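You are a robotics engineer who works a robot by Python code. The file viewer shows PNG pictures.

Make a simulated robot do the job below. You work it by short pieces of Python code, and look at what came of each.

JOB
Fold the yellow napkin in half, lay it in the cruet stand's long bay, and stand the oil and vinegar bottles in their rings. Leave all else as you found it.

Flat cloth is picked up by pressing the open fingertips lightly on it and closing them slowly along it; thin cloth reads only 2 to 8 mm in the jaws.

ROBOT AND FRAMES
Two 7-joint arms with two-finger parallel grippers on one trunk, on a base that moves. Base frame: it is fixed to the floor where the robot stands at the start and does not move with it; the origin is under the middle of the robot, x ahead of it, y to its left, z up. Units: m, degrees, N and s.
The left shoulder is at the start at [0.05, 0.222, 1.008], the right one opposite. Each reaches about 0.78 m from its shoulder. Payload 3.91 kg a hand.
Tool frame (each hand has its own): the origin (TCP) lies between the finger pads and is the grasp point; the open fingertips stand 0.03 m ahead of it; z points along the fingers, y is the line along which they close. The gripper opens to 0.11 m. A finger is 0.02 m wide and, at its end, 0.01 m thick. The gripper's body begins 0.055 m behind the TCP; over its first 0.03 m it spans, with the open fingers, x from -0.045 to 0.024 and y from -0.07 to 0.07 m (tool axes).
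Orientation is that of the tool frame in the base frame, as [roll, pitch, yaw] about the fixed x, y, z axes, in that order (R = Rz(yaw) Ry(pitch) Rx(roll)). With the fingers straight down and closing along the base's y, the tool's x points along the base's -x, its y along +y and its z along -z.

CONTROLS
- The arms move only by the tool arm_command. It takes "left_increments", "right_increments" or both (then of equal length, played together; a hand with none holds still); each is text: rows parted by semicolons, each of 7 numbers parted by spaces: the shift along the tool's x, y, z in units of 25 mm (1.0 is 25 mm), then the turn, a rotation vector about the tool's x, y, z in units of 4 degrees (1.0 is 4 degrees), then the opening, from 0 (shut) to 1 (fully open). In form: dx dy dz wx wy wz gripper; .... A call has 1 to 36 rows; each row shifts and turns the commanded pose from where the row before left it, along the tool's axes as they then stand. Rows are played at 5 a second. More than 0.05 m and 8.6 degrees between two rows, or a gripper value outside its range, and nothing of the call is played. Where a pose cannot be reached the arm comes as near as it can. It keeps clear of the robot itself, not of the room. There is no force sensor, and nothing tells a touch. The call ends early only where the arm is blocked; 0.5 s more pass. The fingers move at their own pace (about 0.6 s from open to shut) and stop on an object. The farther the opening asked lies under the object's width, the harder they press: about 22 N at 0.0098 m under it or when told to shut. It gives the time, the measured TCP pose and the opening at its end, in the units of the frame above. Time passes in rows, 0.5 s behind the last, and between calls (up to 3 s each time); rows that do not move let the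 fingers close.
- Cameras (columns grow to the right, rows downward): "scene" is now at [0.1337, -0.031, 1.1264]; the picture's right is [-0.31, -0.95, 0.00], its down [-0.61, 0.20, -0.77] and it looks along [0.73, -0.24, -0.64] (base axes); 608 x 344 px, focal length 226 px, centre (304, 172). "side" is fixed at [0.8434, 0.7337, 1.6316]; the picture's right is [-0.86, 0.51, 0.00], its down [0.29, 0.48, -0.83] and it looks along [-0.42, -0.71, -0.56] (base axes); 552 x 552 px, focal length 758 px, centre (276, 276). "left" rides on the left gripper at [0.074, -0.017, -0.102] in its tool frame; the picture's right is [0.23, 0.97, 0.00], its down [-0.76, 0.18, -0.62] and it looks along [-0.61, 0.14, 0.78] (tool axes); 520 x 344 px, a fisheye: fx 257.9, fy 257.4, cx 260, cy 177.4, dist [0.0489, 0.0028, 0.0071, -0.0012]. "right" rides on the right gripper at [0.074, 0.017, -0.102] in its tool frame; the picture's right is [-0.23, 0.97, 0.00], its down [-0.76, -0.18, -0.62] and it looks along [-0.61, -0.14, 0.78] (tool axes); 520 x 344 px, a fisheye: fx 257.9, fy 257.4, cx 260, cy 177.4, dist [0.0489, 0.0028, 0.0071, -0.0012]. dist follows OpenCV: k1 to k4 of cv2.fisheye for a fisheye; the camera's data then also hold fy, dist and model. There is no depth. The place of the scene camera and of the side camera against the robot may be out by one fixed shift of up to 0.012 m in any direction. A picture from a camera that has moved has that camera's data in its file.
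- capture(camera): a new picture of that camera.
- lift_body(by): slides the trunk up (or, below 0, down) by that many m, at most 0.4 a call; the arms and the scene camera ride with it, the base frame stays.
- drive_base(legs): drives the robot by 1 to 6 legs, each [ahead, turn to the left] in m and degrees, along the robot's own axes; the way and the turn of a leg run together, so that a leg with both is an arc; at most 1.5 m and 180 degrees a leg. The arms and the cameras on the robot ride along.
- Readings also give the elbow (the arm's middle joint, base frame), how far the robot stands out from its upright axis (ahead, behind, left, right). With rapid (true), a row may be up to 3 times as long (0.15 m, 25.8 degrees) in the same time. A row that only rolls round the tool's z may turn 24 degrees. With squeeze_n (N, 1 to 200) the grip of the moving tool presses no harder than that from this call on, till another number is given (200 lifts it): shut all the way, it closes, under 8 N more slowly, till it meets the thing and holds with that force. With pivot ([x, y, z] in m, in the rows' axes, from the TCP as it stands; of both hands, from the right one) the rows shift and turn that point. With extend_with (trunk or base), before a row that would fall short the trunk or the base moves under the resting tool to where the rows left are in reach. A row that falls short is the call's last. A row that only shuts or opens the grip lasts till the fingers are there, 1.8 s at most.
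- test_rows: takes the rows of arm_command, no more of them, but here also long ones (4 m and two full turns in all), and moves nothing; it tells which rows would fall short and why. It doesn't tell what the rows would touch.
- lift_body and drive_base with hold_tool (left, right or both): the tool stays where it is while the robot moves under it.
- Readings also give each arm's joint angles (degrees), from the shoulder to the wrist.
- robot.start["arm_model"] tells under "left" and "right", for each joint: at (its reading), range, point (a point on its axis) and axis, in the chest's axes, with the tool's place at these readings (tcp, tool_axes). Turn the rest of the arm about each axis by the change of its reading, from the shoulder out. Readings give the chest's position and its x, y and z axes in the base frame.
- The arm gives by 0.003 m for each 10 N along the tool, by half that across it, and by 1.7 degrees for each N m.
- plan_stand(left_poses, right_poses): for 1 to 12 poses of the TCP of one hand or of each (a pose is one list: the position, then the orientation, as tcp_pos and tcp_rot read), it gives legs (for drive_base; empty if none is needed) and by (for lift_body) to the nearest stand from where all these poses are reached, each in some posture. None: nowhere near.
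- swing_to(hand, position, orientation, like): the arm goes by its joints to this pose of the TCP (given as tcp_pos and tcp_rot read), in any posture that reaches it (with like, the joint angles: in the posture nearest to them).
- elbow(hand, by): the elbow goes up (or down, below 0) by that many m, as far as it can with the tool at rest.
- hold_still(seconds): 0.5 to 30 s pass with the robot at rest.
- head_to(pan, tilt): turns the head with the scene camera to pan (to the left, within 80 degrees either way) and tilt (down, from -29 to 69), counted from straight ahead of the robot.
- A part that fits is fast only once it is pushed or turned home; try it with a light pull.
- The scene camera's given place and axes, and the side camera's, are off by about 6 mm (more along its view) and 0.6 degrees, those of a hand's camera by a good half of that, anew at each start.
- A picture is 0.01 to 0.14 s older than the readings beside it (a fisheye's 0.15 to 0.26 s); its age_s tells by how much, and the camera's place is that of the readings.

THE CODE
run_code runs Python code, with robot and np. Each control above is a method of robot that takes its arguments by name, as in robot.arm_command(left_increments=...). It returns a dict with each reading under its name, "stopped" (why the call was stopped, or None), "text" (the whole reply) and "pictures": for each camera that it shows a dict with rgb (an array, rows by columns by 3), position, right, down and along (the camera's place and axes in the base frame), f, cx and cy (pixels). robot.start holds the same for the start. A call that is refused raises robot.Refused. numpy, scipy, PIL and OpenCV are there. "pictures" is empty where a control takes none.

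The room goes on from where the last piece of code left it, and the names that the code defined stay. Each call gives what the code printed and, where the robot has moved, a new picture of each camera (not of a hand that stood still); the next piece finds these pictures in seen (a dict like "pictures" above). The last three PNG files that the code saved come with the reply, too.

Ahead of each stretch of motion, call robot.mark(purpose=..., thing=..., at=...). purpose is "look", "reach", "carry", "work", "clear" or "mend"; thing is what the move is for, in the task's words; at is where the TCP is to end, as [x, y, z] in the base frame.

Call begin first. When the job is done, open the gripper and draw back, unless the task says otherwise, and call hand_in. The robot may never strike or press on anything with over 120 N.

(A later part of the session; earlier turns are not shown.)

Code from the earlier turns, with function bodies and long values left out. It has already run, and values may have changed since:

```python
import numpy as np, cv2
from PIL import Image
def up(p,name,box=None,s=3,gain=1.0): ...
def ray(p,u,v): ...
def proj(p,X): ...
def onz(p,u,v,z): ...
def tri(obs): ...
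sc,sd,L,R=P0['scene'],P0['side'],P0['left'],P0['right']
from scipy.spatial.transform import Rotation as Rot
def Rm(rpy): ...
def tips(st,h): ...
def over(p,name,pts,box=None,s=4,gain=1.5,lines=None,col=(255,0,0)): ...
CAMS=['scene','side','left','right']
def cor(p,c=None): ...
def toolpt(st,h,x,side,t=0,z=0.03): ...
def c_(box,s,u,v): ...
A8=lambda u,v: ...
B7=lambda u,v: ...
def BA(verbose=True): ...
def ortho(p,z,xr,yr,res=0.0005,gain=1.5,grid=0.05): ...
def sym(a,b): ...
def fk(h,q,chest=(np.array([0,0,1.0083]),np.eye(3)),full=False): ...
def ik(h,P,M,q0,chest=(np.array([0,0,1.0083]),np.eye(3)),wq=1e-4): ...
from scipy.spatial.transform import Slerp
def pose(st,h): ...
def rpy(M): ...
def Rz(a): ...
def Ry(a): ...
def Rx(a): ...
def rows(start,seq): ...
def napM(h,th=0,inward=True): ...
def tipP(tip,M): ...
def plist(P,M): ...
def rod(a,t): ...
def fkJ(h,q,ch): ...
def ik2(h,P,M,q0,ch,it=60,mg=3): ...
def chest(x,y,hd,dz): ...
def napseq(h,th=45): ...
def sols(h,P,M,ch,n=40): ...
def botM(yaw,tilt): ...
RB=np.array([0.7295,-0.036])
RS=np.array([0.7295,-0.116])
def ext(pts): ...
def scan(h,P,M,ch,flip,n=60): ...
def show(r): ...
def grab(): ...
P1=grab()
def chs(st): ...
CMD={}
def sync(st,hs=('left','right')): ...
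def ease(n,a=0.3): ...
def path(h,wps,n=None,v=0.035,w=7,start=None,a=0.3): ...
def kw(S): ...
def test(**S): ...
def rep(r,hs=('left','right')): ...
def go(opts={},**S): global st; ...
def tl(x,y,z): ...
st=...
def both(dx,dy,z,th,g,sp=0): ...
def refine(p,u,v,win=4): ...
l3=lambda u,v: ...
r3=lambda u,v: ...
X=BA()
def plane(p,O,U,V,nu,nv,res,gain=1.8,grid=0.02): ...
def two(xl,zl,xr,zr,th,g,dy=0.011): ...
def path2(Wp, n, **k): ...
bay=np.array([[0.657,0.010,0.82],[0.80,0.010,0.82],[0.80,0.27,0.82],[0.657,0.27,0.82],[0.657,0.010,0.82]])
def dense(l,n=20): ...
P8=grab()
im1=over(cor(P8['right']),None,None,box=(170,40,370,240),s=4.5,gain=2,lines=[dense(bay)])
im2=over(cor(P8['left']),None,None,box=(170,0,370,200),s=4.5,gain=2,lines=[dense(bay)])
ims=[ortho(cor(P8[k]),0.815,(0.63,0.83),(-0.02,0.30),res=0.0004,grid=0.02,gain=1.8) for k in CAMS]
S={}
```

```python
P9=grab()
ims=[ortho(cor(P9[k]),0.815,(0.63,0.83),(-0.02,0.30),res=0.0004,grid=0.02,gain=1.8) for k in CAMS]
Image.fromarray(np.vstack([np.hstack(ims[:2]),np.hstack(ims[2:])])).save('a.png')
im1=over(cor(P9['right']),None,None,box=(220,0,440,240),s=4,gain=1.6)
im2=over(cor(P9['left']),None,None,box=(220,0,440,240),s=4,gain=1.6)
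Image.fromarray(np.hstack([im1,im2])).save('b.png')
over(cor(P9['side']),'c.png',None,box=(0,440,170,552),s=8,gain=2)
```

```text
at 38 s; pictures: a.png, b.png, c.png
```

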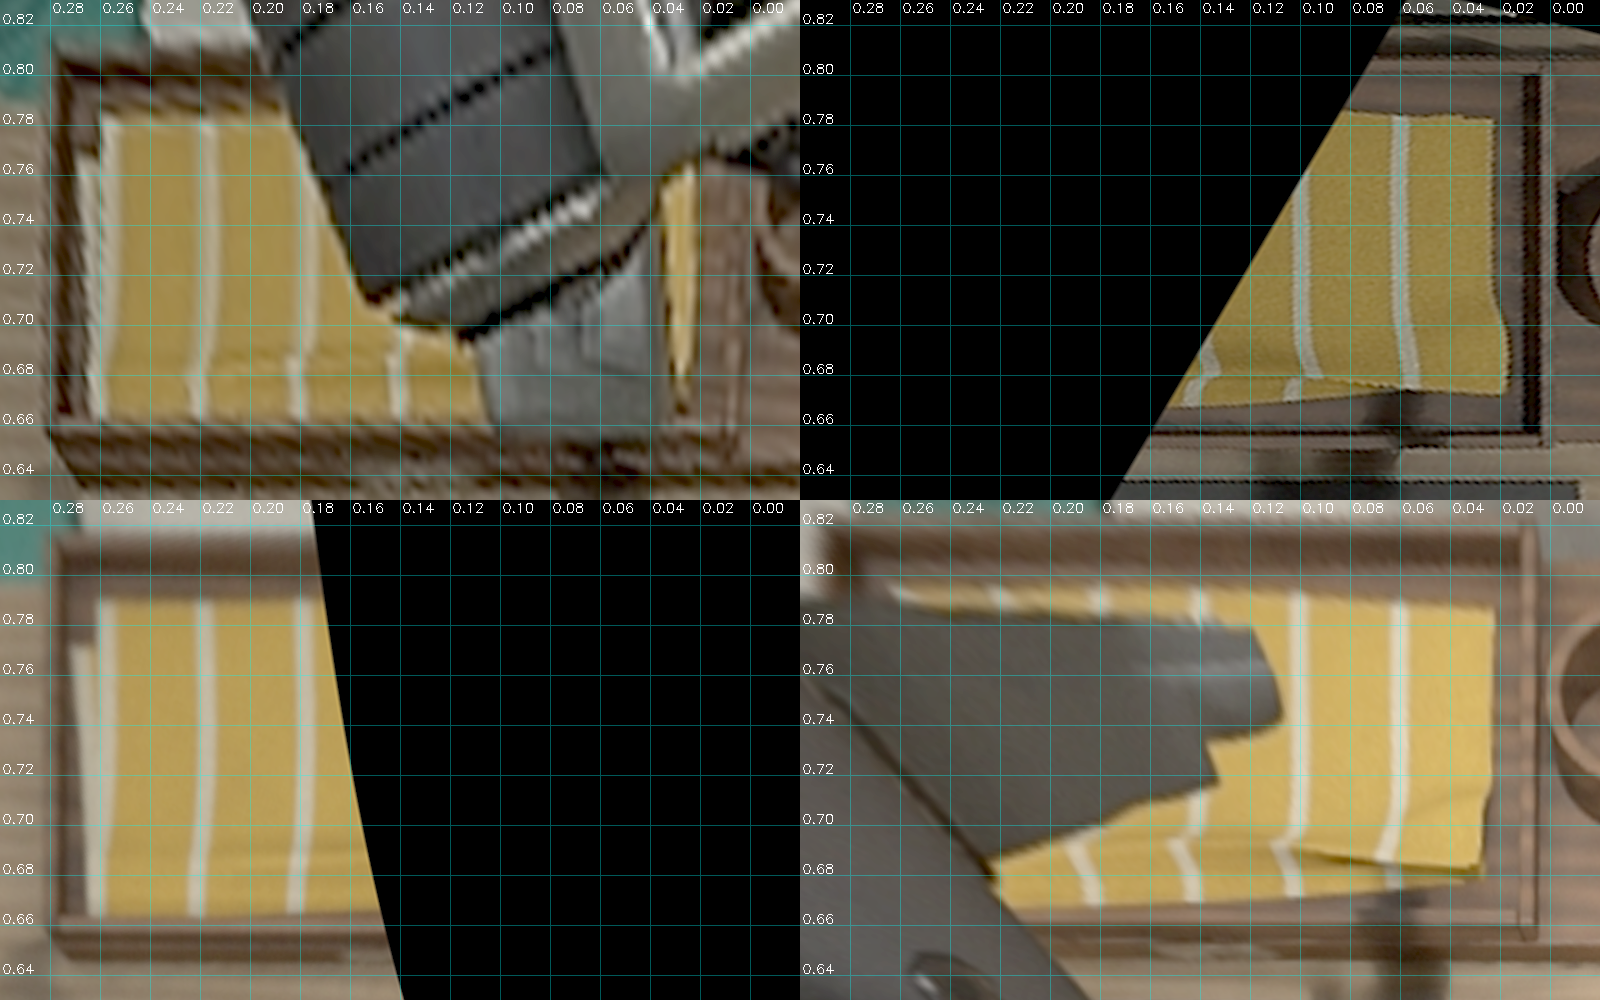

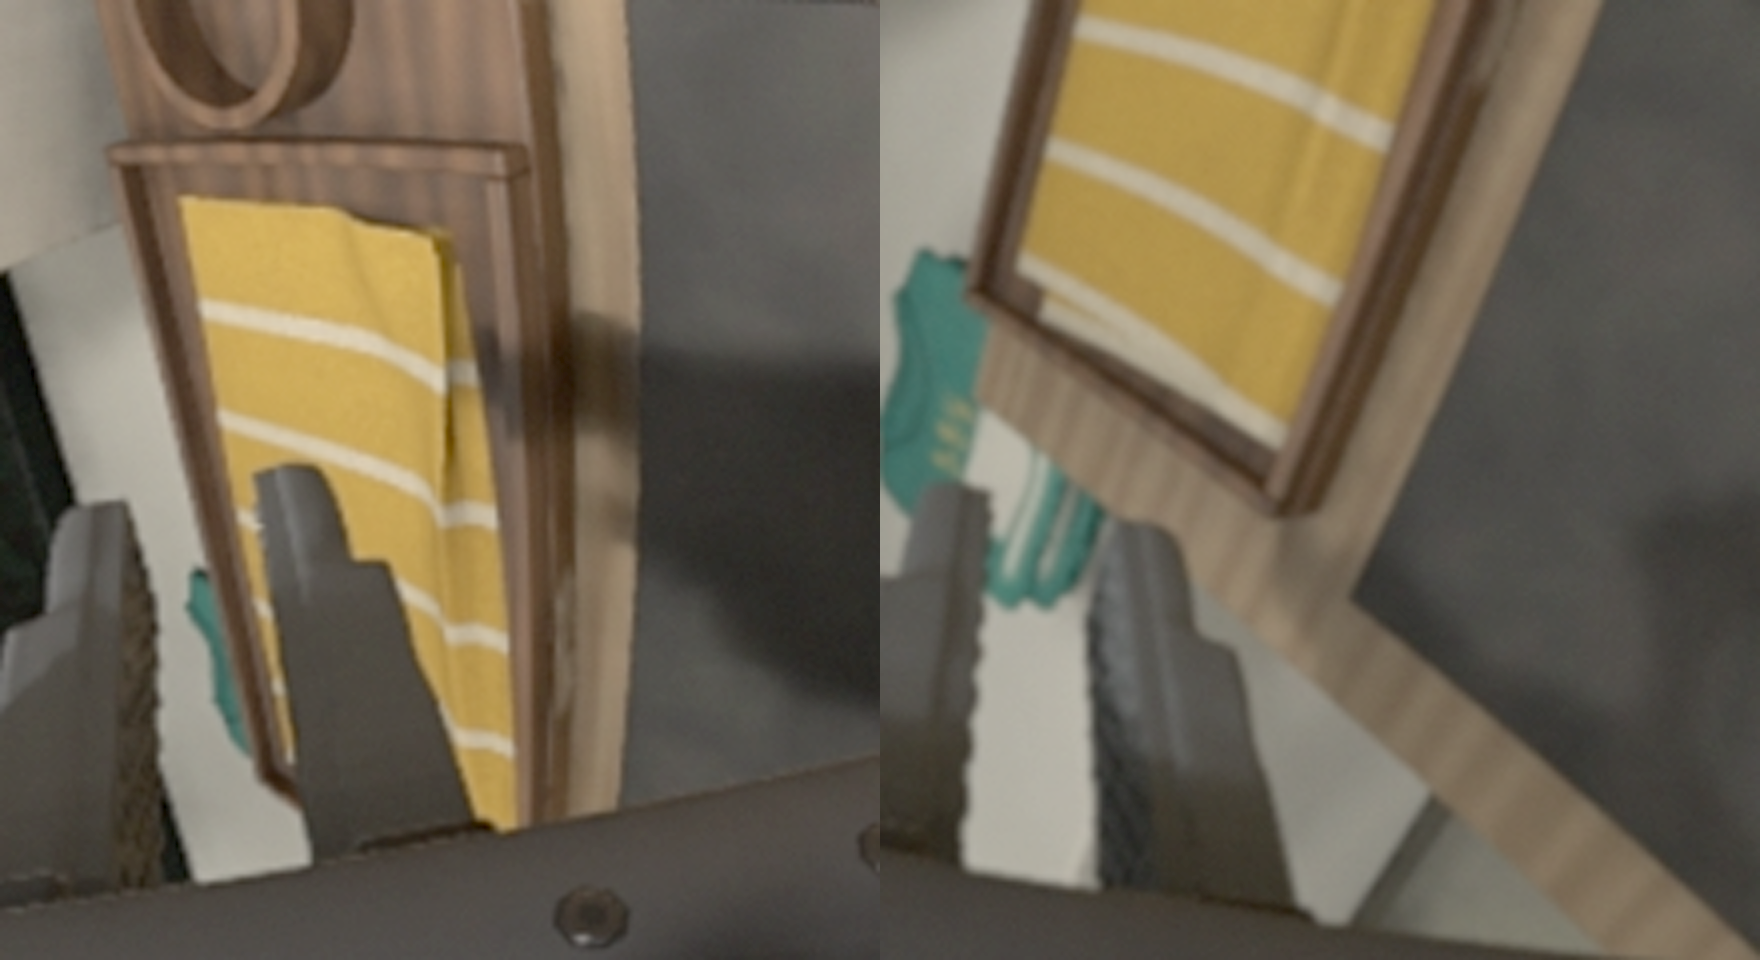

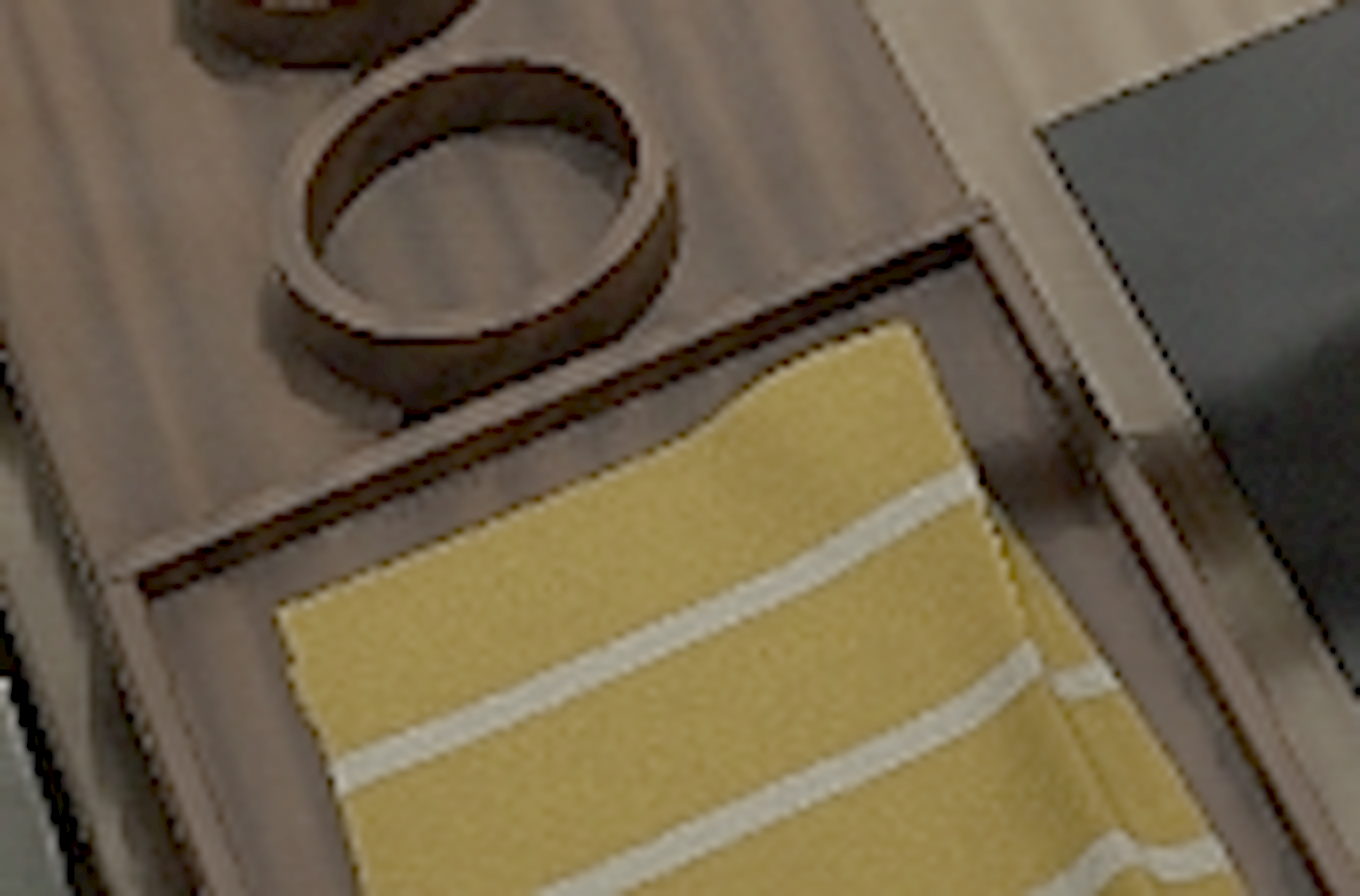

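```python
def circ(c,r,z,n=60):
    a=np.linspace(0,2*np.pi,n);return np.stack([c[0]+r*np.cos(a),c[1]+r*np.sin(a),np.full(n,z)],1)
ZT=0.799
VP=[(0.02,0),(0.02,0.09),(0.011,0.113),(0.011,0.127),(0.002,0.16)];OP=[(0.026,0),(0.026,0.105),(0.011,0.133),(0.011,0.147),(0.002,0.181)]
def bot(c,prof,z0=ZT): return [circ(c,r,z0+h) for r,h in prof]
def crop(p,Xs,m=8,s=8,lines=None,gain=1.8,size=(420,620)):
    q=proj(p,Xs);c=(q.min(0)+q.max(0))/2;s=min(size[0]/(np.ptp(q[:,0])+2*m),size[1]/(np.ptp(q[:,1])+2*m))
    A=np.array([[s,0,size[0]/2-(c[0]-.5)*s-.5],[0,s,size[1]/2-(c[1]-.5)*s-.5]])
    im=cv2.warpAffine(p['rgb'],A,size,flags=cv2.INTER_CUBIC);im=(255*(im/255.)**(1/gain)).astype(np.uint8).copy()
    for l in lines or []:
        cv2.polylines(im,[np.round((((proj(p,l)-c)*s+np.array(size)/2)-.5)*16).astype(np.int32)],False,(0,255,255),1,cv2.LINE_AA,4)
    return im
VIN=X['vintip'][:2].copy();OIL=X['oiltip'][:2].copy()
rw=[]
for c,pr,ps in ((VIN,VP,(sd,sc,R,P1['right'])),(OIL,OP,(sd,sc,R,P1['right']))):
    b=bot(c,pr);rw.append(np.hstack([crop(cor(p),np.vstack(b),lines=b) for p in ps]))
Image.fromarray(np.vstack(rw)).save('a.png')
for dz in (0.1,0.05,0.0):
  ch=chest(0.0426,0.0,2.4,dz);print('dz',dz)
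  for nm,h,xy,z,yaw,fl in (('vinL-90','left',VIN,.863,-90,False),('vinL-75','left',VIN,.863,-75,False),('vinL-50','left',VIN,.863,-50,False),('rsL-25','left',RS,.875,-25,False),('rsL-35','left',RS,.875,-35,False)):
        print('  ',nm,scan(h,np.r_[xy,z],botM(yaw,30),ch,fl,50))
```

```text
dz 0.1
   vinL-90 [21, -20, -49, 86, -140, 67, 141] el[0.2, 0.11, 0.86] | [93, -14, -123, 86, 151, 5, -52] el[0.37, 0.15, 1.11]
   vinL-75 [14, -20, -53, 93, -158, 61, 157] el[0.17, 0.11, 0.85] | [75, -8, -106, 93, -157, 30, -118] el[0.37, 0.18, 1.03]
   vinL-50 none
   rsL-25 [70, -20, -69, 22, -150, 25, -148] el[0.35, 0.12, 1.02] | [78, -20, -111, 22, -120, 19, -132] el[0.35, 0.12, 1.05]
   rsL-35 none
dz 0.05
   vinL-90 [27, -20, -50, 91, -138, 70, 150] el[0.23, 0.11, 0.82] | [112, -20, -130, 91, 113, 14, 5] el[0.35, 0.12, 1.15]
   vinL-75 [22, -20, -55, 97, -157, 67, 166] el[0.2, 0.11, 0.81] | [95, -12, -113, 97, -159, 27, -94] el[0.37, 0.16, 1.08]
   vinL-50 [82, -17, -104, 98, -161, 63, -93] el[0.36, 0.13, 1.02] | [93, -20, -111, 98, -158, 59, -81] el[0.36, 0.12, 1.07]
   rsL-25 [68, -18, -51, 33, -161, 37, -155] el[0.35, 0.13, 0.97] | [93, -20, -137, 33, -100, 17, -119] el[0.36, 0.12, 1.06]
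   rsL-35 [74, -13, -71, 32, -126, 29, -169] el[0.36, 0.15, 0.99] | [93, -18, -139, 32, -54, 9, -169] el[0.37, 0.13, 1.06]
dz 0.0
   vinL-90 [36, -20, -52, 93, -135, 73, 159] el[0.26, 0.11, 0.79] | [112, -13, -119, 93, 126, 3, -12] el[0.36, 0.15, 1.11]
   vinL-75 [46, -13, -66, 99, -146, 63, -169] el[0.3, 0.15, 0.82] | [112, -14, -116, 99, -161, 22, -76] el[0.35, 0.14, 1.11]
   vinL-50 [72, -15, -89, 101, -160, 71, -112] el[0.36, 0.14, 0.92] | [105, -20, -108, 101, -148, 56, -79] el[0.35, 0.12, 1.08]
   rsL-25 [71, -18, -46, 38, -161, 44, -158] el[0.35, 0.13, 0.93] | [102, -20, -141, 38, -86, 17, -125] el[0.36, 0.12, 1.05]
   rsL-35 [77, -12, -64, 36, -131, 36, -169] el[0.37, 0.16, 0.95] | [100, -16, -136, 36, -56, 13, -166] el[0.37, 0.14, 1.04]
at 38 s; pictures: a.png
```

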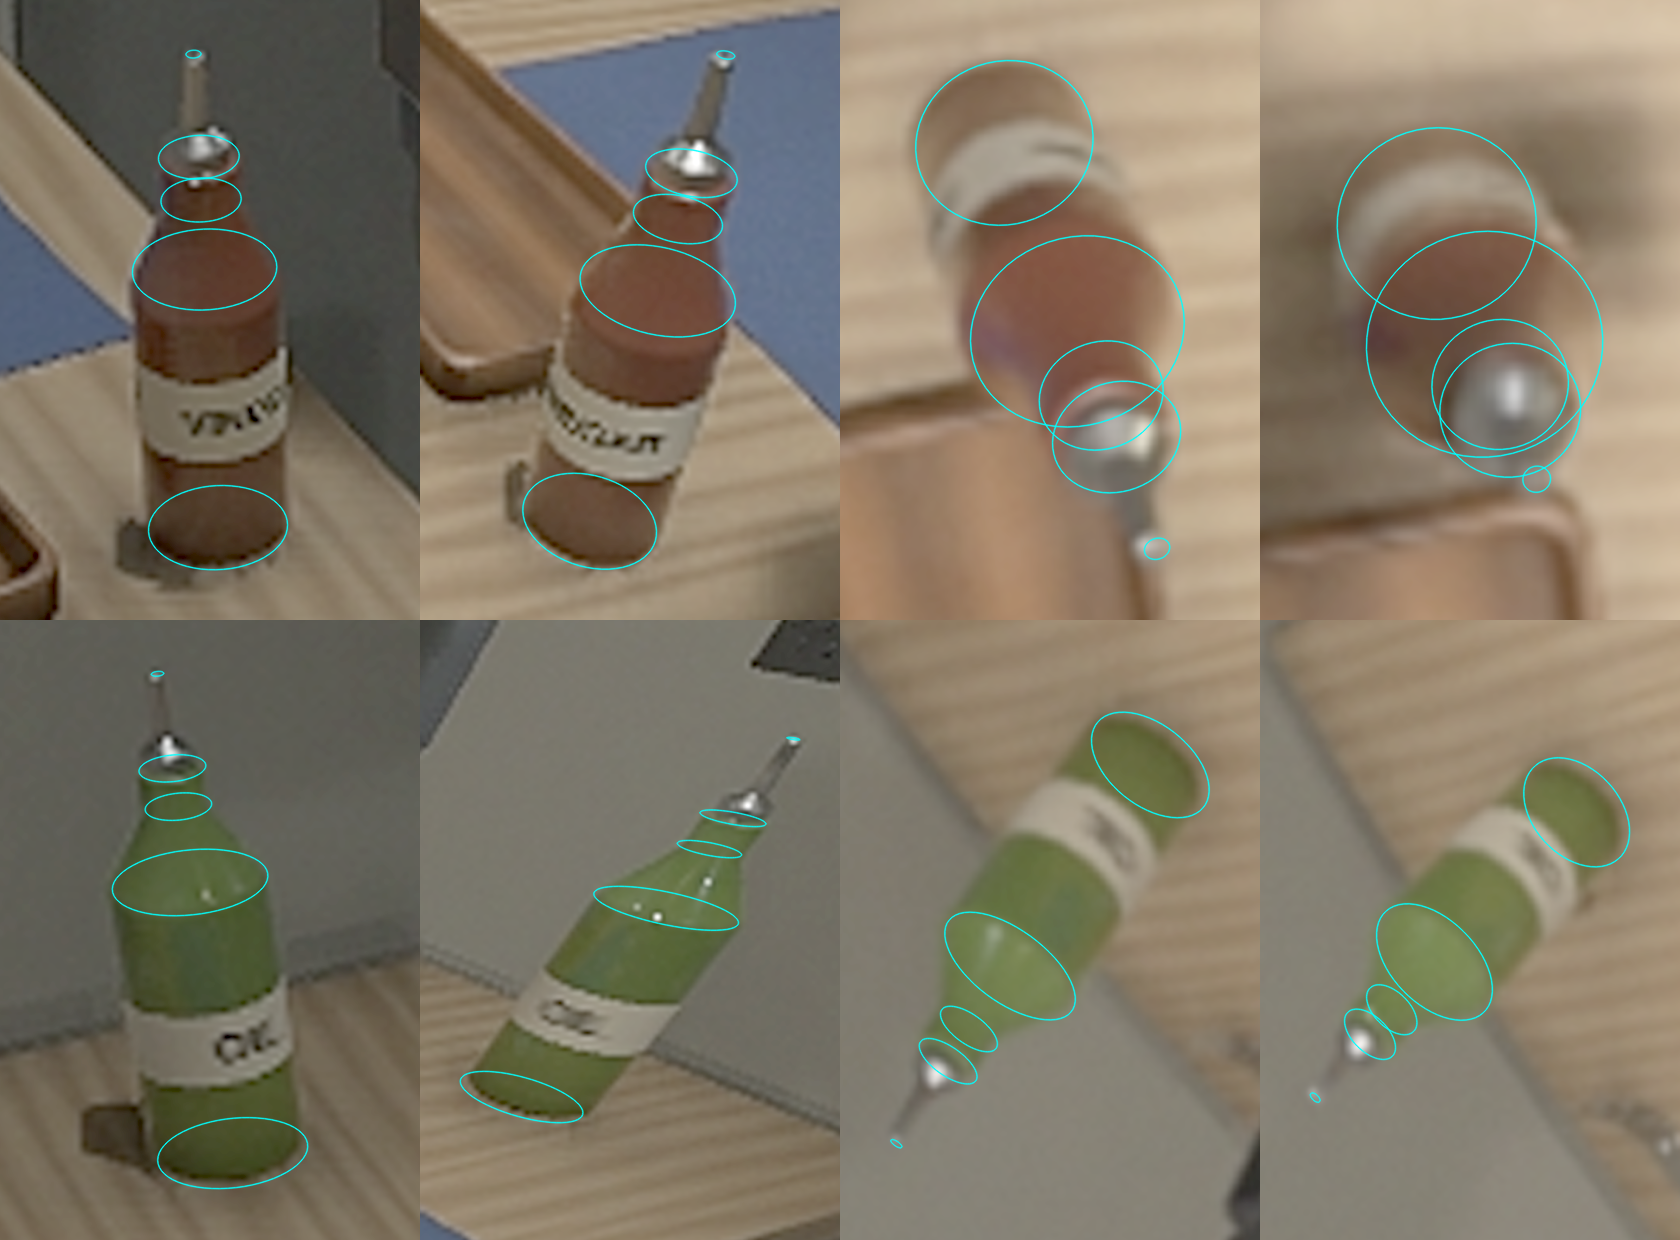

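```python
VIN=np.array([0.370,-0.258]);OIL=np.array([0.4315,-0.789])
def gp(xy,z,yaw,tilt=30,back=0,dz=0,ah=0.005):
    M=botM(yaw,tilt);d=np.array([np.cos(np.radians(yaw)),np.sin(np.radians(yaw)),0])
    return np.r_[xy,z+dz]-d*ah-M[:,2]*back,M
def sim(h,seq,q,ch,pr=True):
    q=np.array(q,float);o=[]
    for i,(P,M,g) in enumerate(seq):
        q,e,pts=ik2(h,P,M,q,ch,it=30,mg=2);o.append((q,e,pts))
        if pr and (i%3==2 or i==len(seq)-1): print('   ',i,P.round(2),q.round(0).astype(int),round(e,3),'el',pts[3].round(2),'wr',pts[5].round(2))
    return o
ch=chs(st)
for DZ,yv,ys in ((0.10,-65,-22),(0.12,-65,-22)):
    WL=[(*gp(VIN,.861,yv,back=.085,dz=DZ),.8),(*gp(VIN,.861,yv,dz=DZ),.8),(*gp(VIN,.861,yv,dz=DZ+.06),.3),(*gp([0.55,-0.19],.93,(yv+ys)/2,dz=DZ),.3),(*gp(RS,.905,ys,dz=DZ),.3),(*gp(RS,.874,ys,dz=DZ),.3),(*gp(RS,.874,ys,back=.09,dz=DZ),.5)]
    test(left=[(*gp([0.5,0.0],1.02,-35,tilt=33),.8)]+WL)
for DZ,yo in ((0.10,-80),(0.10,-65)):
    WR=[(*gp([0.62,-0.3],1.08,-25),.8),(*gp(OIL,.874,yo,back=.085,dz=DZ),.8),(*gp(OIL,.874,yo,dz=DZ),.8),(*gp(OIL,.874,yo,dz=DZ+.07),.8),(*gp([0.56,-0.4],.96,-35,dz=DZ),.3),(*gp([0.62,-0.06],.94,3,dz=DZ),.3),(*gp(RB,.92,3,dz=DZ),.3),(*gp(RB,.887,3,dz=DZ),.3),(*gp(RB,.887,3,back=.09,dz=DZ),.5)]
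    test(right=WR)
    sim('right',path('right',WR[:2]),st['right_joint angles'],ch)
sim('left',path('left',[(*gp([0.5,0.0],1.02,-35,tilt=33),.8),(*gp(VIN,.861,-65,back=.085,dz=.1),.8)]),st['left_joint angles'],ch);
```

```text
left hand would fall short: row 1, 2, 3, 4, 5, 6, 7, 8 (row 1: the arm would meet the other arm; short by 0.123 m and 50.0 degrees; the last pose is in reach with the trunk moved by -0.05 m; with extend_with the robot looks for a place from which the rows are in reach)
left hand would fall short: row 1, 2, 3, 4, 5, 6, 7, 8 (row 1: the arm would meet the other arm; short by 0.123 m and 50.0 degrees; another posture of the arm reaches the last pose; with extend_with the robot looks for a place from which the rows are in reach)
every row is in reach
    2 [0.6  0.03 0.95] [ 104    8 -115   94   44  -71   19] 0.0 el [ 0.39 -0.23  1.17] wr [0.45 0.03 1.06]
    5 [0.61 0.01 0.97] [ 104   14 -112   98   42  -72   28] 0.0 el [ 0.39 -0.26  1.17] wr [0.45 0.01 1.08]
    8 [ 0.61 -0.03  1.  ] [ 104   23 -108  103   40  -74   42] 0.0 el [ 0.38 -0.31  1.17] wr [ 0.45 -0.03  1.1 ]
    11 [ 0.61 -0.09  1.03] [ 103   34 -102  109   37  -76   58] 0.0 el [ 0.36 -0.36  1.16] wr [ 0.45 -0.08  1.13]
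    14 [ 0.61 -0.16  1.06] [103  43 -98 112  37 -79  71] 0.0 el [ 0.33 -0.4   1.16] wr [ 0.45 -0.13  1.15]
    17 [ 0.62 -0.23  1.07] [103  51 -95 112  38 -81  78] 0.0 el [ 0.31 -0.43  1.15] wr [ 0.45 -0.18  1.16]
    20 [ 0.62 -0.3   1.08] [104  57 -94 109  40 -83  81] 0.0 el [ 0.28 -0.45  1.15] wr [ 0.47 -0.23  1.18]
    23 [ 0.6  -0.38  1.08] [104  64 -94 106  41 -86  81] 0.0 el [ 0.26 -0.47  1.14] wr [ 0.47 -0.28  1.18]
    26 [ 0.57 -0.46  1.07] [104  73 -95 106  40 -88  82] 0.0 el [ 0.21 -0.49  1.13] wr [ 0.46 -0.34  1.17]
    29 [ 0.52 -0.55  1.06] [104  84 -96 104  36 -88  82] 0.0 el [ 0.17 -0.51  1.12] wr [ 0.44 -0.42  1.16]
    32 [ 0.47 -0.64  1.04] [103  91 -97 100  33 -85  81] 0.0 el [ 0.13 -0.52  1.11] wr [ 0.41 -0.48  1.14]
    35 [ 0.43 -0.69  1.02] [102  95 -98  94  31 -82  82] 0.0 el [ 0.11 -0.52  1.1 ] wr [ 0.4  -0.53  1.12]
    38 [ 0.42 -0.71  1.02] [101  96 -99  91  30 -80  82] 0.0 el [ 0.1  -0.52  1.1 ] wr [ 0.39 -0.55  1.11]
    39 [ 0.42 -0.71  1.02] [101  96 -99  91  30 -80  82] 0.0 el [ 0.1  -0.52  1.1 ] wr [ 0.39 -0.55  1.11]
every row is in reach
    2 [0.6  0.03 0.95] [ 104    8 -115   94   44  -71   19] 0.0 el [ 0.39 -0.23  1.17] wr [0.45 0.03 1.06]
    5 [0.61 0.01 0.97] [ 104   13 -113   97   42  -73   28] 0.0 el [ 0.39 -0.26  1.17] wr [0.45 0.01 1.07]
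    8 [ 0.61 -0.03  1.  ] [ 104   21 -108  103   39  -76   42] 0.0 el [ 0.38 -0.3   1.17] wr [ 0.45 -0.03  1.1 ]
    11 [ 0.61 -0.09  1.03] [ 103   31 -103  108   37  -79   58] 0.0 el [ 0.36 -0.35  1.17] wr [ 0.45 -0.07  1.12]
    14 [ 0.61 -0.15  1.06] [103  41 -98 111  37 -81  71] 0.0 el [ 0.34 -0.39  1.16] wr [ 0.45 -0.12  1.15]
    17 [ 0.62 -0.22  1.07] [103  50 -95 112  39 -83  79] 0.0 el [ 0.31 -0.42  1.15] wr [ 0.46 -0.17  1.16]
    20 [ 0.62 -0.29  1.08] [104  57 -94 110  40 -83  81] 0.0 el [ 0.29 -0.45  1.15] wr [ 0.47 -0.22  1.17]
    23 [ 0.6  -0.37  1.08] [104  64 -94 107  41 -84  80] 0.0 el [ 0.26 -0.47  1.14] wr [ 0.47 -0.28  1.18]
    26 [ 0.57 -0.45  1.07] [105  75 -95 108  40 -84  78] 0.0 el [ 0.21 -0.5   1.13] wr [ 0.45 -0.34  1.17]
    29 [ 0.52 -0.54  1.06] [105  87 -95 108  38 -82  75] 0.0 el [ 0.15 -0.51  1.12] wr [ 0.42 -0.42  1.16]
    32 [ 0.46 -0.62  1.04] [104  98 -96 106  36 -76  72] 0.0 el [ 0.09 -0.52  1.1 ] wr [ 0.38 -0.49  1.14]
    35 [ 0.42 -0.68  1.03] [103 104 -97 101  34 -69  69] 0.0 el [ 0.06 -0.51  1.09] wr [ 0.35 -0.54  1.12]
    38 [ 0.4  -0.71  1.02] [102 107 -98  98  33 -65  69] 0.0 el [ 0.05 -0.51  1.09] wr [ 0.33 -0.56  1.11]
    40 [ 0.4  -0.72  1.02] [102 107 -98  97  33 -65  68] 0.0 el [ 0.05 -0.51  1.09] wr [ 0.33 -0.57  1.11]
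    2 [0.59 0.25 0.95] [  93   56 -103  113 -147   56  -17] 0.0 el [0.25 0.47 1.11] wr [0.43 0.25 1.06]
    5 [0.59 0.23 0.96] [  97   54 -106  114 -146   56  -30] 0.0 el [0.26 0.46 1.13] wr [0.43 0.24 1.07]
    8 [0.58 0.2  0.98] [ 103   51 -110  117 -146   56  -47] 0.0 el [0.27 0.45 1.15] wr [0.42 0.22 1.09]
    11 [0.57 0.16 1.  ] [ 108   47 -114  120 -146   56  -64] 0.0 el [0.28 0.44 1.17] wr [0.41 0.19 1.1 ]
    14 [0.55 0.12 1.01] [ 113   42 -116  123 -145   54  -76] 0.0 el [0.29 0.42 1.19] wr [0.39 0.16 1.11]
    17 [0.52 0.06 1.02] [ 116   36 -117  124 -143   50  -85] 0.0 el [0.31 0.39 1.21] wr [0.38 0.13 1.12]
    20 [0.5  0.01 1.02] [ 118   29 -116  124 -140   45  -91] 0.0 el [0.32 0.36 1.23] wr [0.37 0.1  1.12]
    23 [ 0.45 -0.06  1.02] [ 117   20 -112  124 -140   43  -92] 0.0 el [0.34 0.32 1.23] wr [0.34 0.05 1.12]
    26 [ 0.39 -0.13  1.01] [ 114    9 -107  124 -145   44  -89] 0.0 el [0.35 0.27 1.22] wr [0.3  0.01 1.11]
    29 [ 0.35 -0.17  1.01] [ 111    1 -105  122 -148   45  -88] 0.0 el [0.36 0.22 1.21] wr [ 0.27 -0.03  1.1 ]
    32 [ 0.34 -0.19  1.  ] [ 110   -1 -104  121 -149   45  -87] 0.0 el [0.36 0.21 1.2 ] wr [ 0.27 -0.04  1.1 ]
at 38 s; pictures: scene, side
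```

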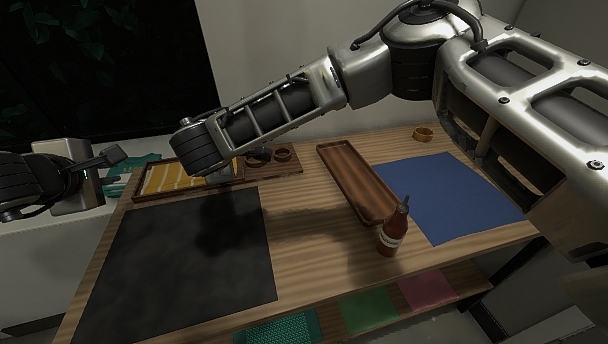

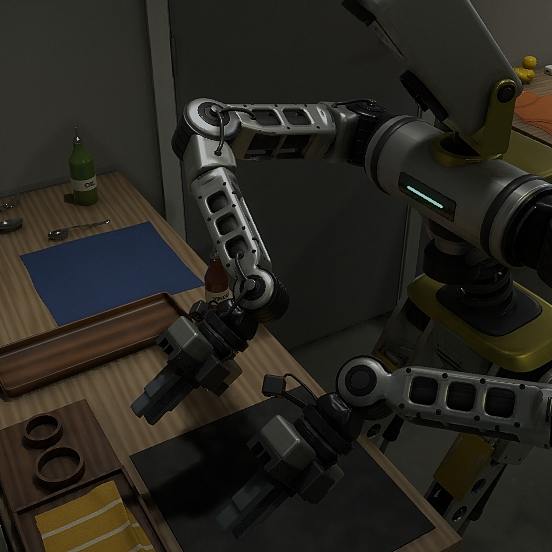

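```python
YO=-78
for DZ,yv,ys in ((0.10,-65,-22),(0.12,-65,-22),(0.10,-70,-26)):
    WR=[(*gp([0.62,-0.3],1.08,-25),.6),(*gp(OIL,.874,YO,back=.085,dz=DZ),.85)]
    WL=[(*gp([0.52,0.08],1.0,-25,tilt=33),.5),(*gp(VIN,.861,yv,back=.085,dz=DZ),.75),(*gp(VIN,.861,yv,dz=DZ),.75),(*gp(VIN,.861,yv,dz=DZ+.06),.3),(*gp([0.55,-0.19],.93,(yv+ys)/2,dz=DZ),.3),(*gp(RS,.905,ys,dz=DZ),.3),(*gp(RS,.874,ys,dz=DZ),.3),(*gp(RS,.874,ys,back=.09,dz=DZ),.5)]
    test(left=WL,right=WR+[WR[-1]]*(len(WL)-2))
```

```text
every row is in reach
every row is in reach
every row is in reach
at 38 s; pictures: scene, side
```

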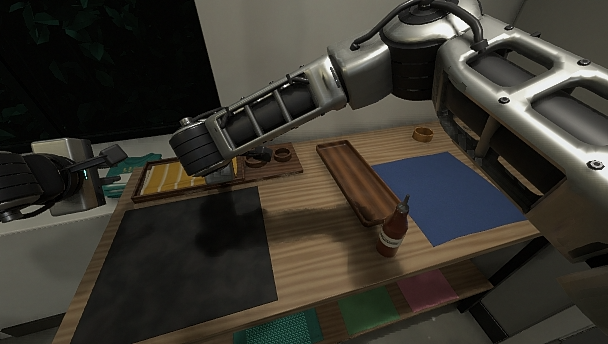

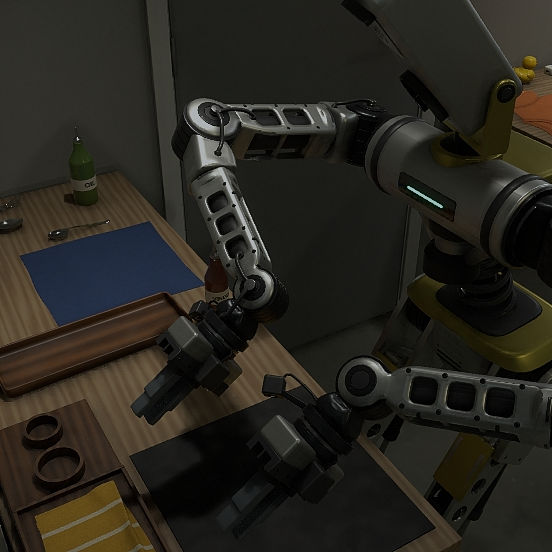

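```python
YV,YS=-65,-22
sR=path('right',[(*gp([0.61,-0.3],1.07,-25),.6),(*gp(OIL,.874,YO,back=.085,dz=.1),.85)],n=30,a=0.22)
sL=[CMD['left']]*4+path('left',[(*gp([0.50,0.06],0.995,-28,tilt=33),.5),(*gp(VIN,.861,YV,back=.085,dz=.1),.75)],n=26,a=0.25)
def mx(h,s):
    a=np.array([[float(x) for x in r.split()] for r in rows(CMD[h],s).split(';')]);return (np.linalg.norm(a[:,:3],axis=1).max()*.025).round(3),(np.linalg.norm(a[:,3:6],axis=1).max()*4).round(1)
print(mx('left',sL),mx('right',sR))
t=robot.test_rows(**kw(dict(left=sL,right=sR)))['text'];print(t)
if t.startswith('every'):
    robot.mark(purpose='reach',thing='oil and vinegar bottles',at=gp(VIN,.861,YV)[0].tolist())
    r=go(left=sL,right=sR)
```

```text
(np.float64(0.044), np.float64(10.2)) (np.float64(0.045), np.float64(10.1))
every row is in reach
Traceback (most recent call last):
  File "code37", line 11, in <module>
    r=go(left=sL,right=sR)
  File "code16", line 30, in go
    r=robot.arm_command(**kw(S),**opts);st=r
Refused: row 5 steps farther than a row can; nothing moved
at 38 s; pictures: scene, side
```

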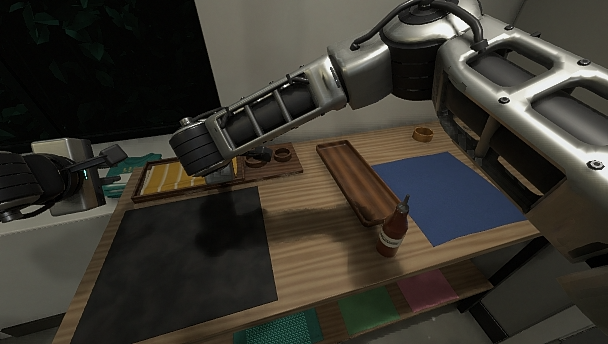

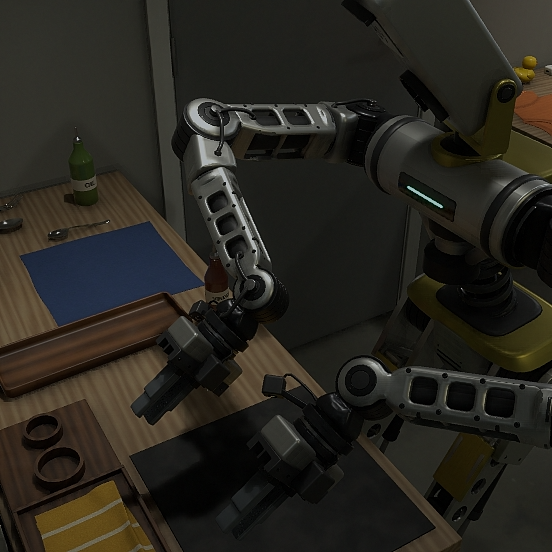

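```python
def epath(h,wps,n,start=None,a=0.25,v=0.04,w=7):
    s0=start or CMD[h];D=[s0]+path(h,wps,n=400,start=s0,a=0.01,v=v,w=w)
    d=np.array([max(np.linalg.norm(b[0]-a_[0])/v,np.degrees(Rot.from_matrix(a_[1].T@b[1]).magnitude())/w) for a_,b in zip(D[:-1],D[1:])])
    t=np.r_[0,np.cumsum(d+1e-9)];s=np.clip(ease(n,a)*t[-1],0,t[-1]);RR=Slerp(t,Rot.from_matrix([x[1] for x in D]))(s).as_matrix()
    PP=np.stack([np.interp(s,t,[x[0][k] for x in D]) for k in range(3)],1);G=np.interp(s,t,[x[2] for x in D])
    return [(PP[i],RR[i],float(G[i])) for i in range(n)]
sR=epath('right',[(*gp([0.61,-0.3],1.07,-25),.6),(*gp(OIL,.874,YO,back=.085,dz=.1),.85)],n=30,a=0.2)
sL=[CMD['left']]*4+epath('left',[(*gp([0.50,0.06],0.995,-28,tilt=33),.5),(*gp(VIN,.861,YV,back=.085,dz=.1),.75)],n=26,a=0.22)
print(mx('left',sL),mx('right',sR))
t=robot.test_rows(**kw(dict(left=sL,right=sR)))['text'];print(t)
if t.startswith('every'):
    robot.mark(purpose='reach',thing='oil and vinegar bottles',at=gp(VIN,.861,YV)[0].tolist())
    r=go(left=sL,right=sR)
```

```text
(np.float64(0.044), np.float64(7.7)) (np.float64(0.044), np.float64(7.7))
every row is in reach
t 44.7 stopped None chest [0.0434, 0.0018, 1.1082]
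  left [ 0.3349 -0.1856  1.0041] [179.8, 60.1, 114.8] open 0.082 err mm [-1.9  1.2  0.6] deg [-0.  -0.1 -0. ] q [110.6, -1.1, -104.6, 121.7, -149.1, 45.3, -86.5] el [0.3635, 0.2141, 1.2083]
  right [ 0.4139 -0.7129  1.0171] [179.7, 59.9, 101.7] open 0.0936 err mm [-1.3 -0.8  0.6] deg [ 0.1 -0.1 -0. ] q [102.7, 98.0, -99.9, 92.4, 29.9, -78.4, 80.0] el [0.0939, -0.5186, 1.1007]
at 45 s; pictures: scene, right, left, side
```

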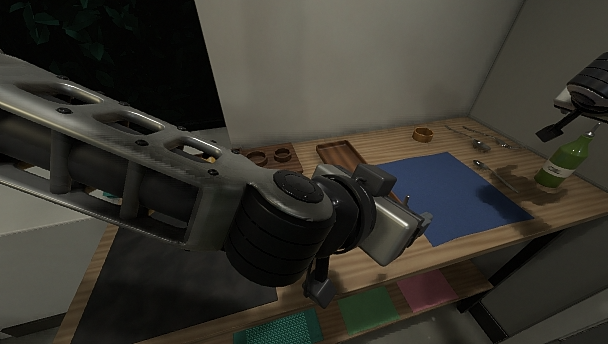

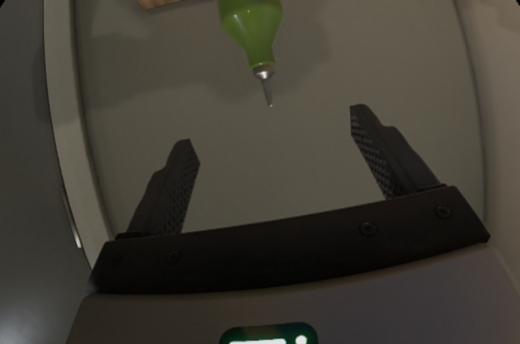

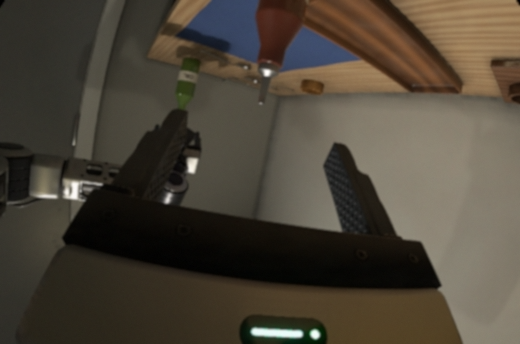

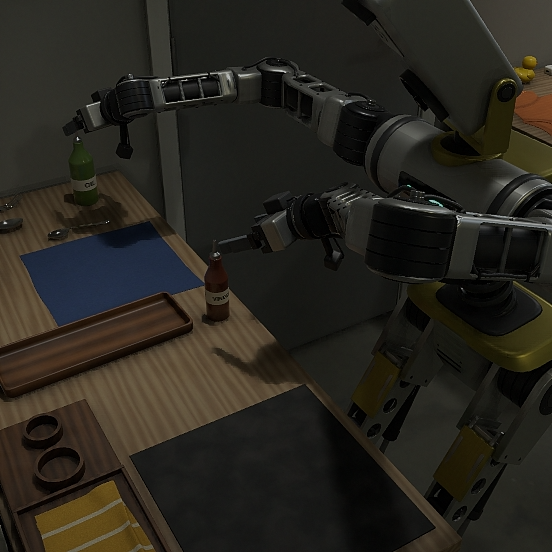

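```python
P10=grab();st10=st
robot.mark(purpose='reach',thing='oil and vinegar bottles',at=gp(VIN,.861,YV)[0].tolist())
r=robot.lift_body(by=-0.10);st=r
for h in CMD: CMD[h]=(CMD[h][0]-[0,0,0.1],)+tuple(CMD[h][1:])
rep(r)
```

```text
t 46.5 stopped None chest [0.0414, 0.0004, 1.0093]
  left [ 0.3354 -0.1864  0.9051] [179.9, 60.1, 114.8] open 0.082 err mm [-1.4  0.4  1.6] deg [-0.1 -0.1 -0.1] q [110.9, -1.0, -104.6, 121.8, -149.0, 45.1, -86.2] el [0.3621, 0.2122, 1.1087]
  right [ 0.415  -0.7135  0.9192] [179.7, 59.9, 101.7] open 0.0936 err mm [-0.2 -1.4  2.7] deg [ 0.1 -0.1 -0. ] q [100.3, 98.0, -97.7, 92.4, 30.2, -78.3, 80.2] el [0.0941, -0.5166, 0.9981]
at 46 s; pictures: scene, right, left, side
```

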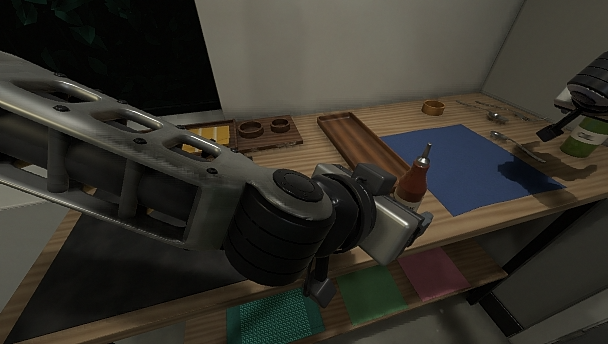

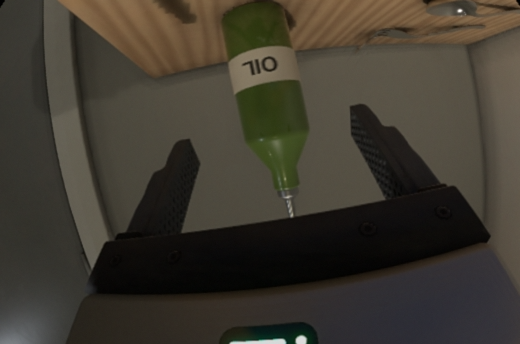

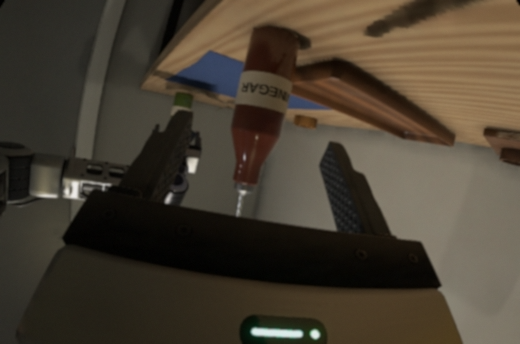

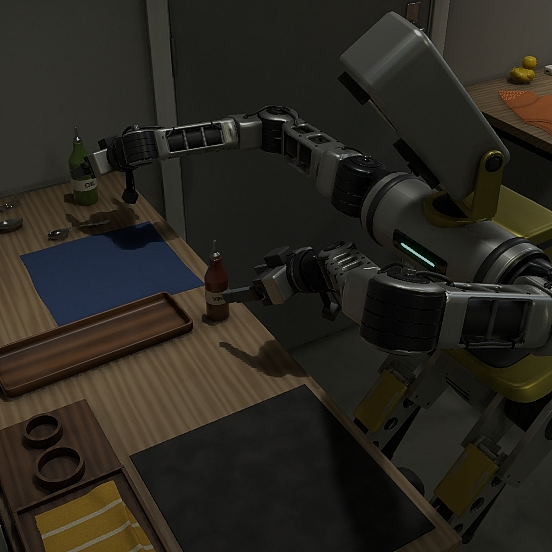

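```python
P11=grab();st11=st
rw=[]
for c,pr,ps in ((VIN,VP,(P10['left'],P11['left'],P11['side'])),(OIL,OP,(P10['right'],P11['right'],P11['side']))):
    b=bot(c,pr);rw.append(np.hstack([crop(cor(p),np.vstack(b),lines=b,size=(560,700)) for p in ps]))
Image.fromarray(np.vstack(rw)).save('a.png')
```

```text
at 46 s; pictures: a.png
```

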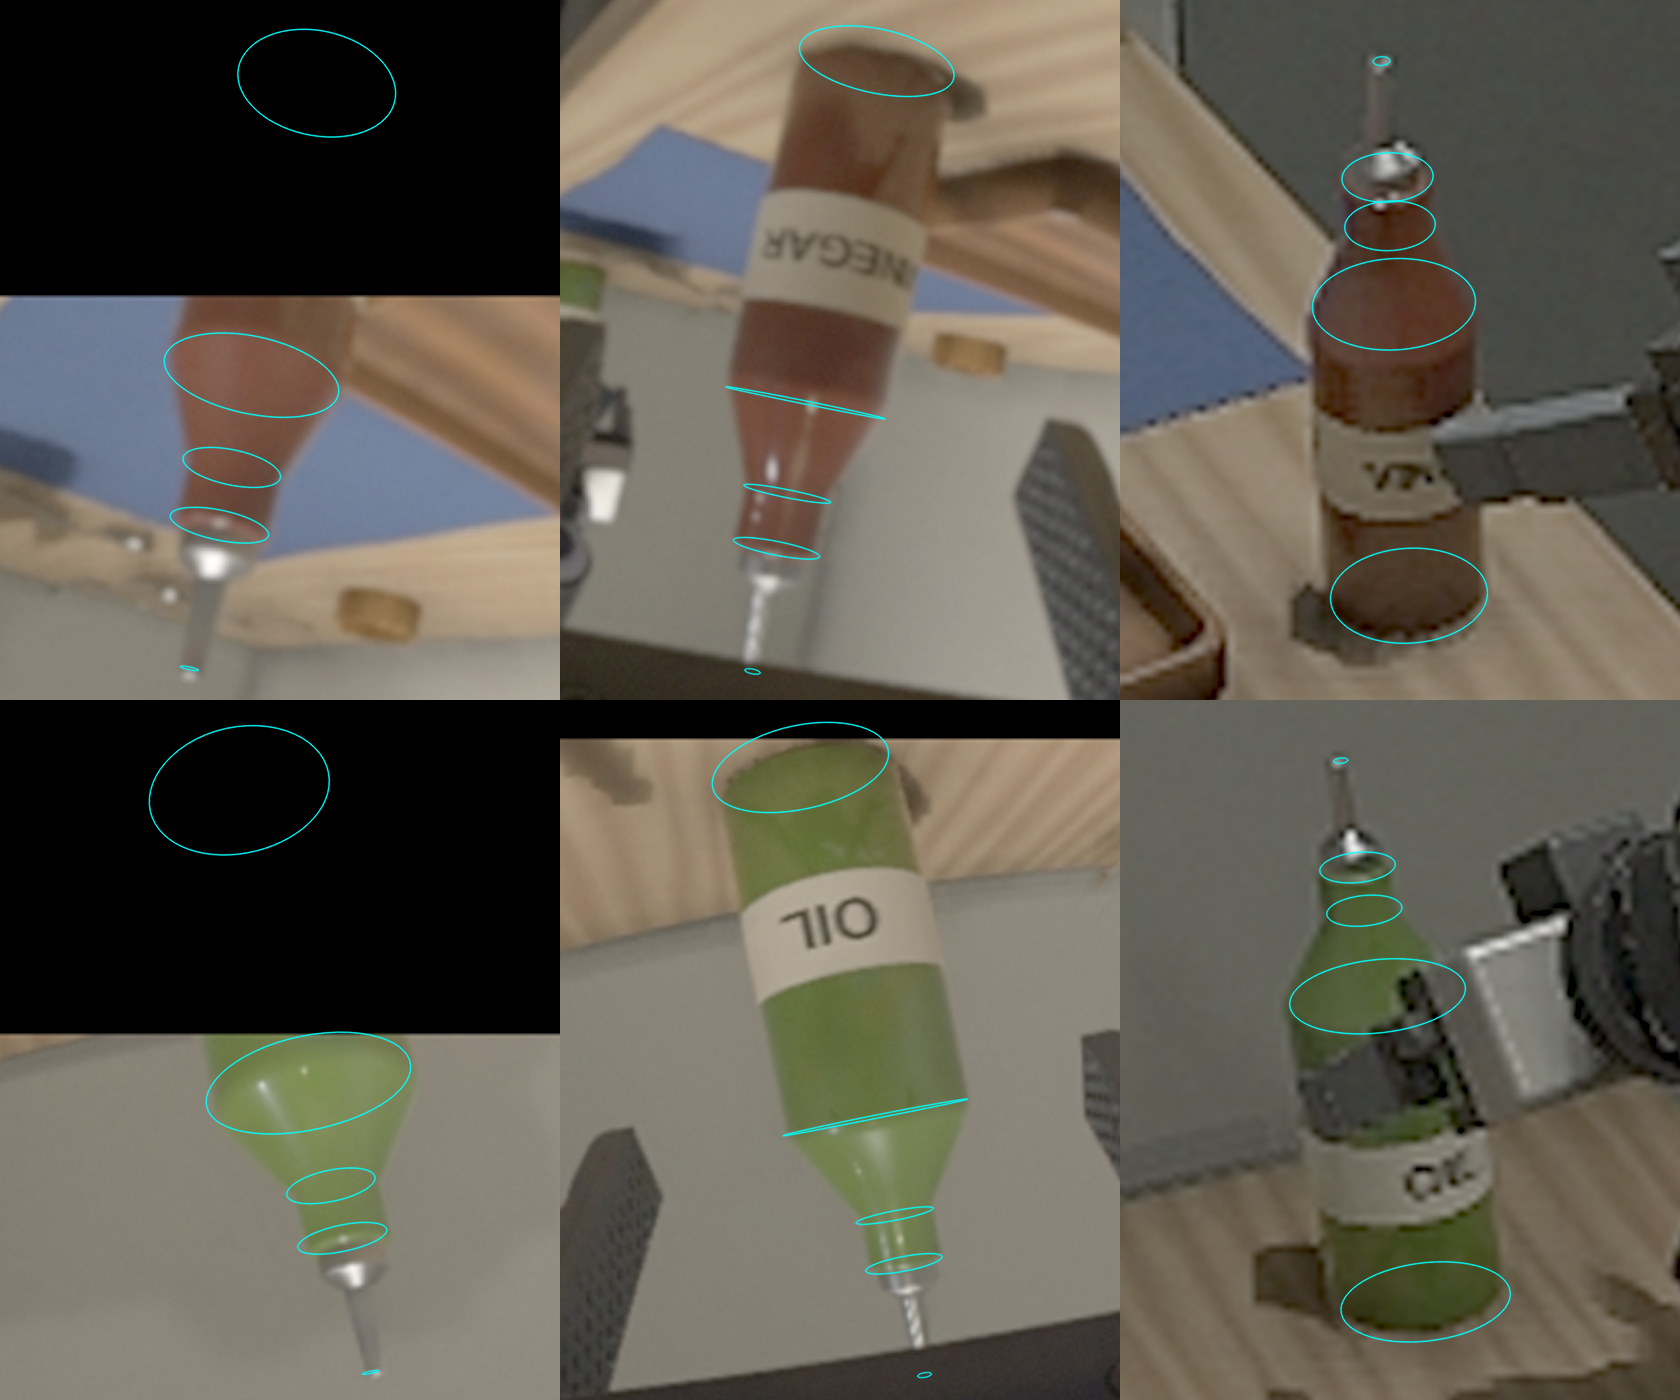

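```python
VIN=np.array([0.371,-0.2576])
Pg,Mg=gp(VIN,.862,YV)
s=epath('left',[(Pg,Mg,0.06/0.11)],n=7,a=0.35)
s+=[(Pg,Mg,g/0.11) for g in (0.052,0.044,0.036,0.026,0.026)]
robot.mark(purpose='reach',thing='vinegar bottle',at=Pg.tolist())
r=go(left=s)
```

```text
t 49.6 stopped None chest [0.0414, 0.0004, 1.0093]
  left [ 0.3679 -0.2522  0.8631] [179.9, 59.9, 114.7] open 0.041 err mm [-1.   0.9  1.1] deg [ 0.1 -0.  -0.2] q [103.8, -12.4, -108.4, 103.0, -151.3, 39.5, -88.9] el [0.3673, 0.1564, 1.0703]
at 50 s; pictures: scene, left, side
```

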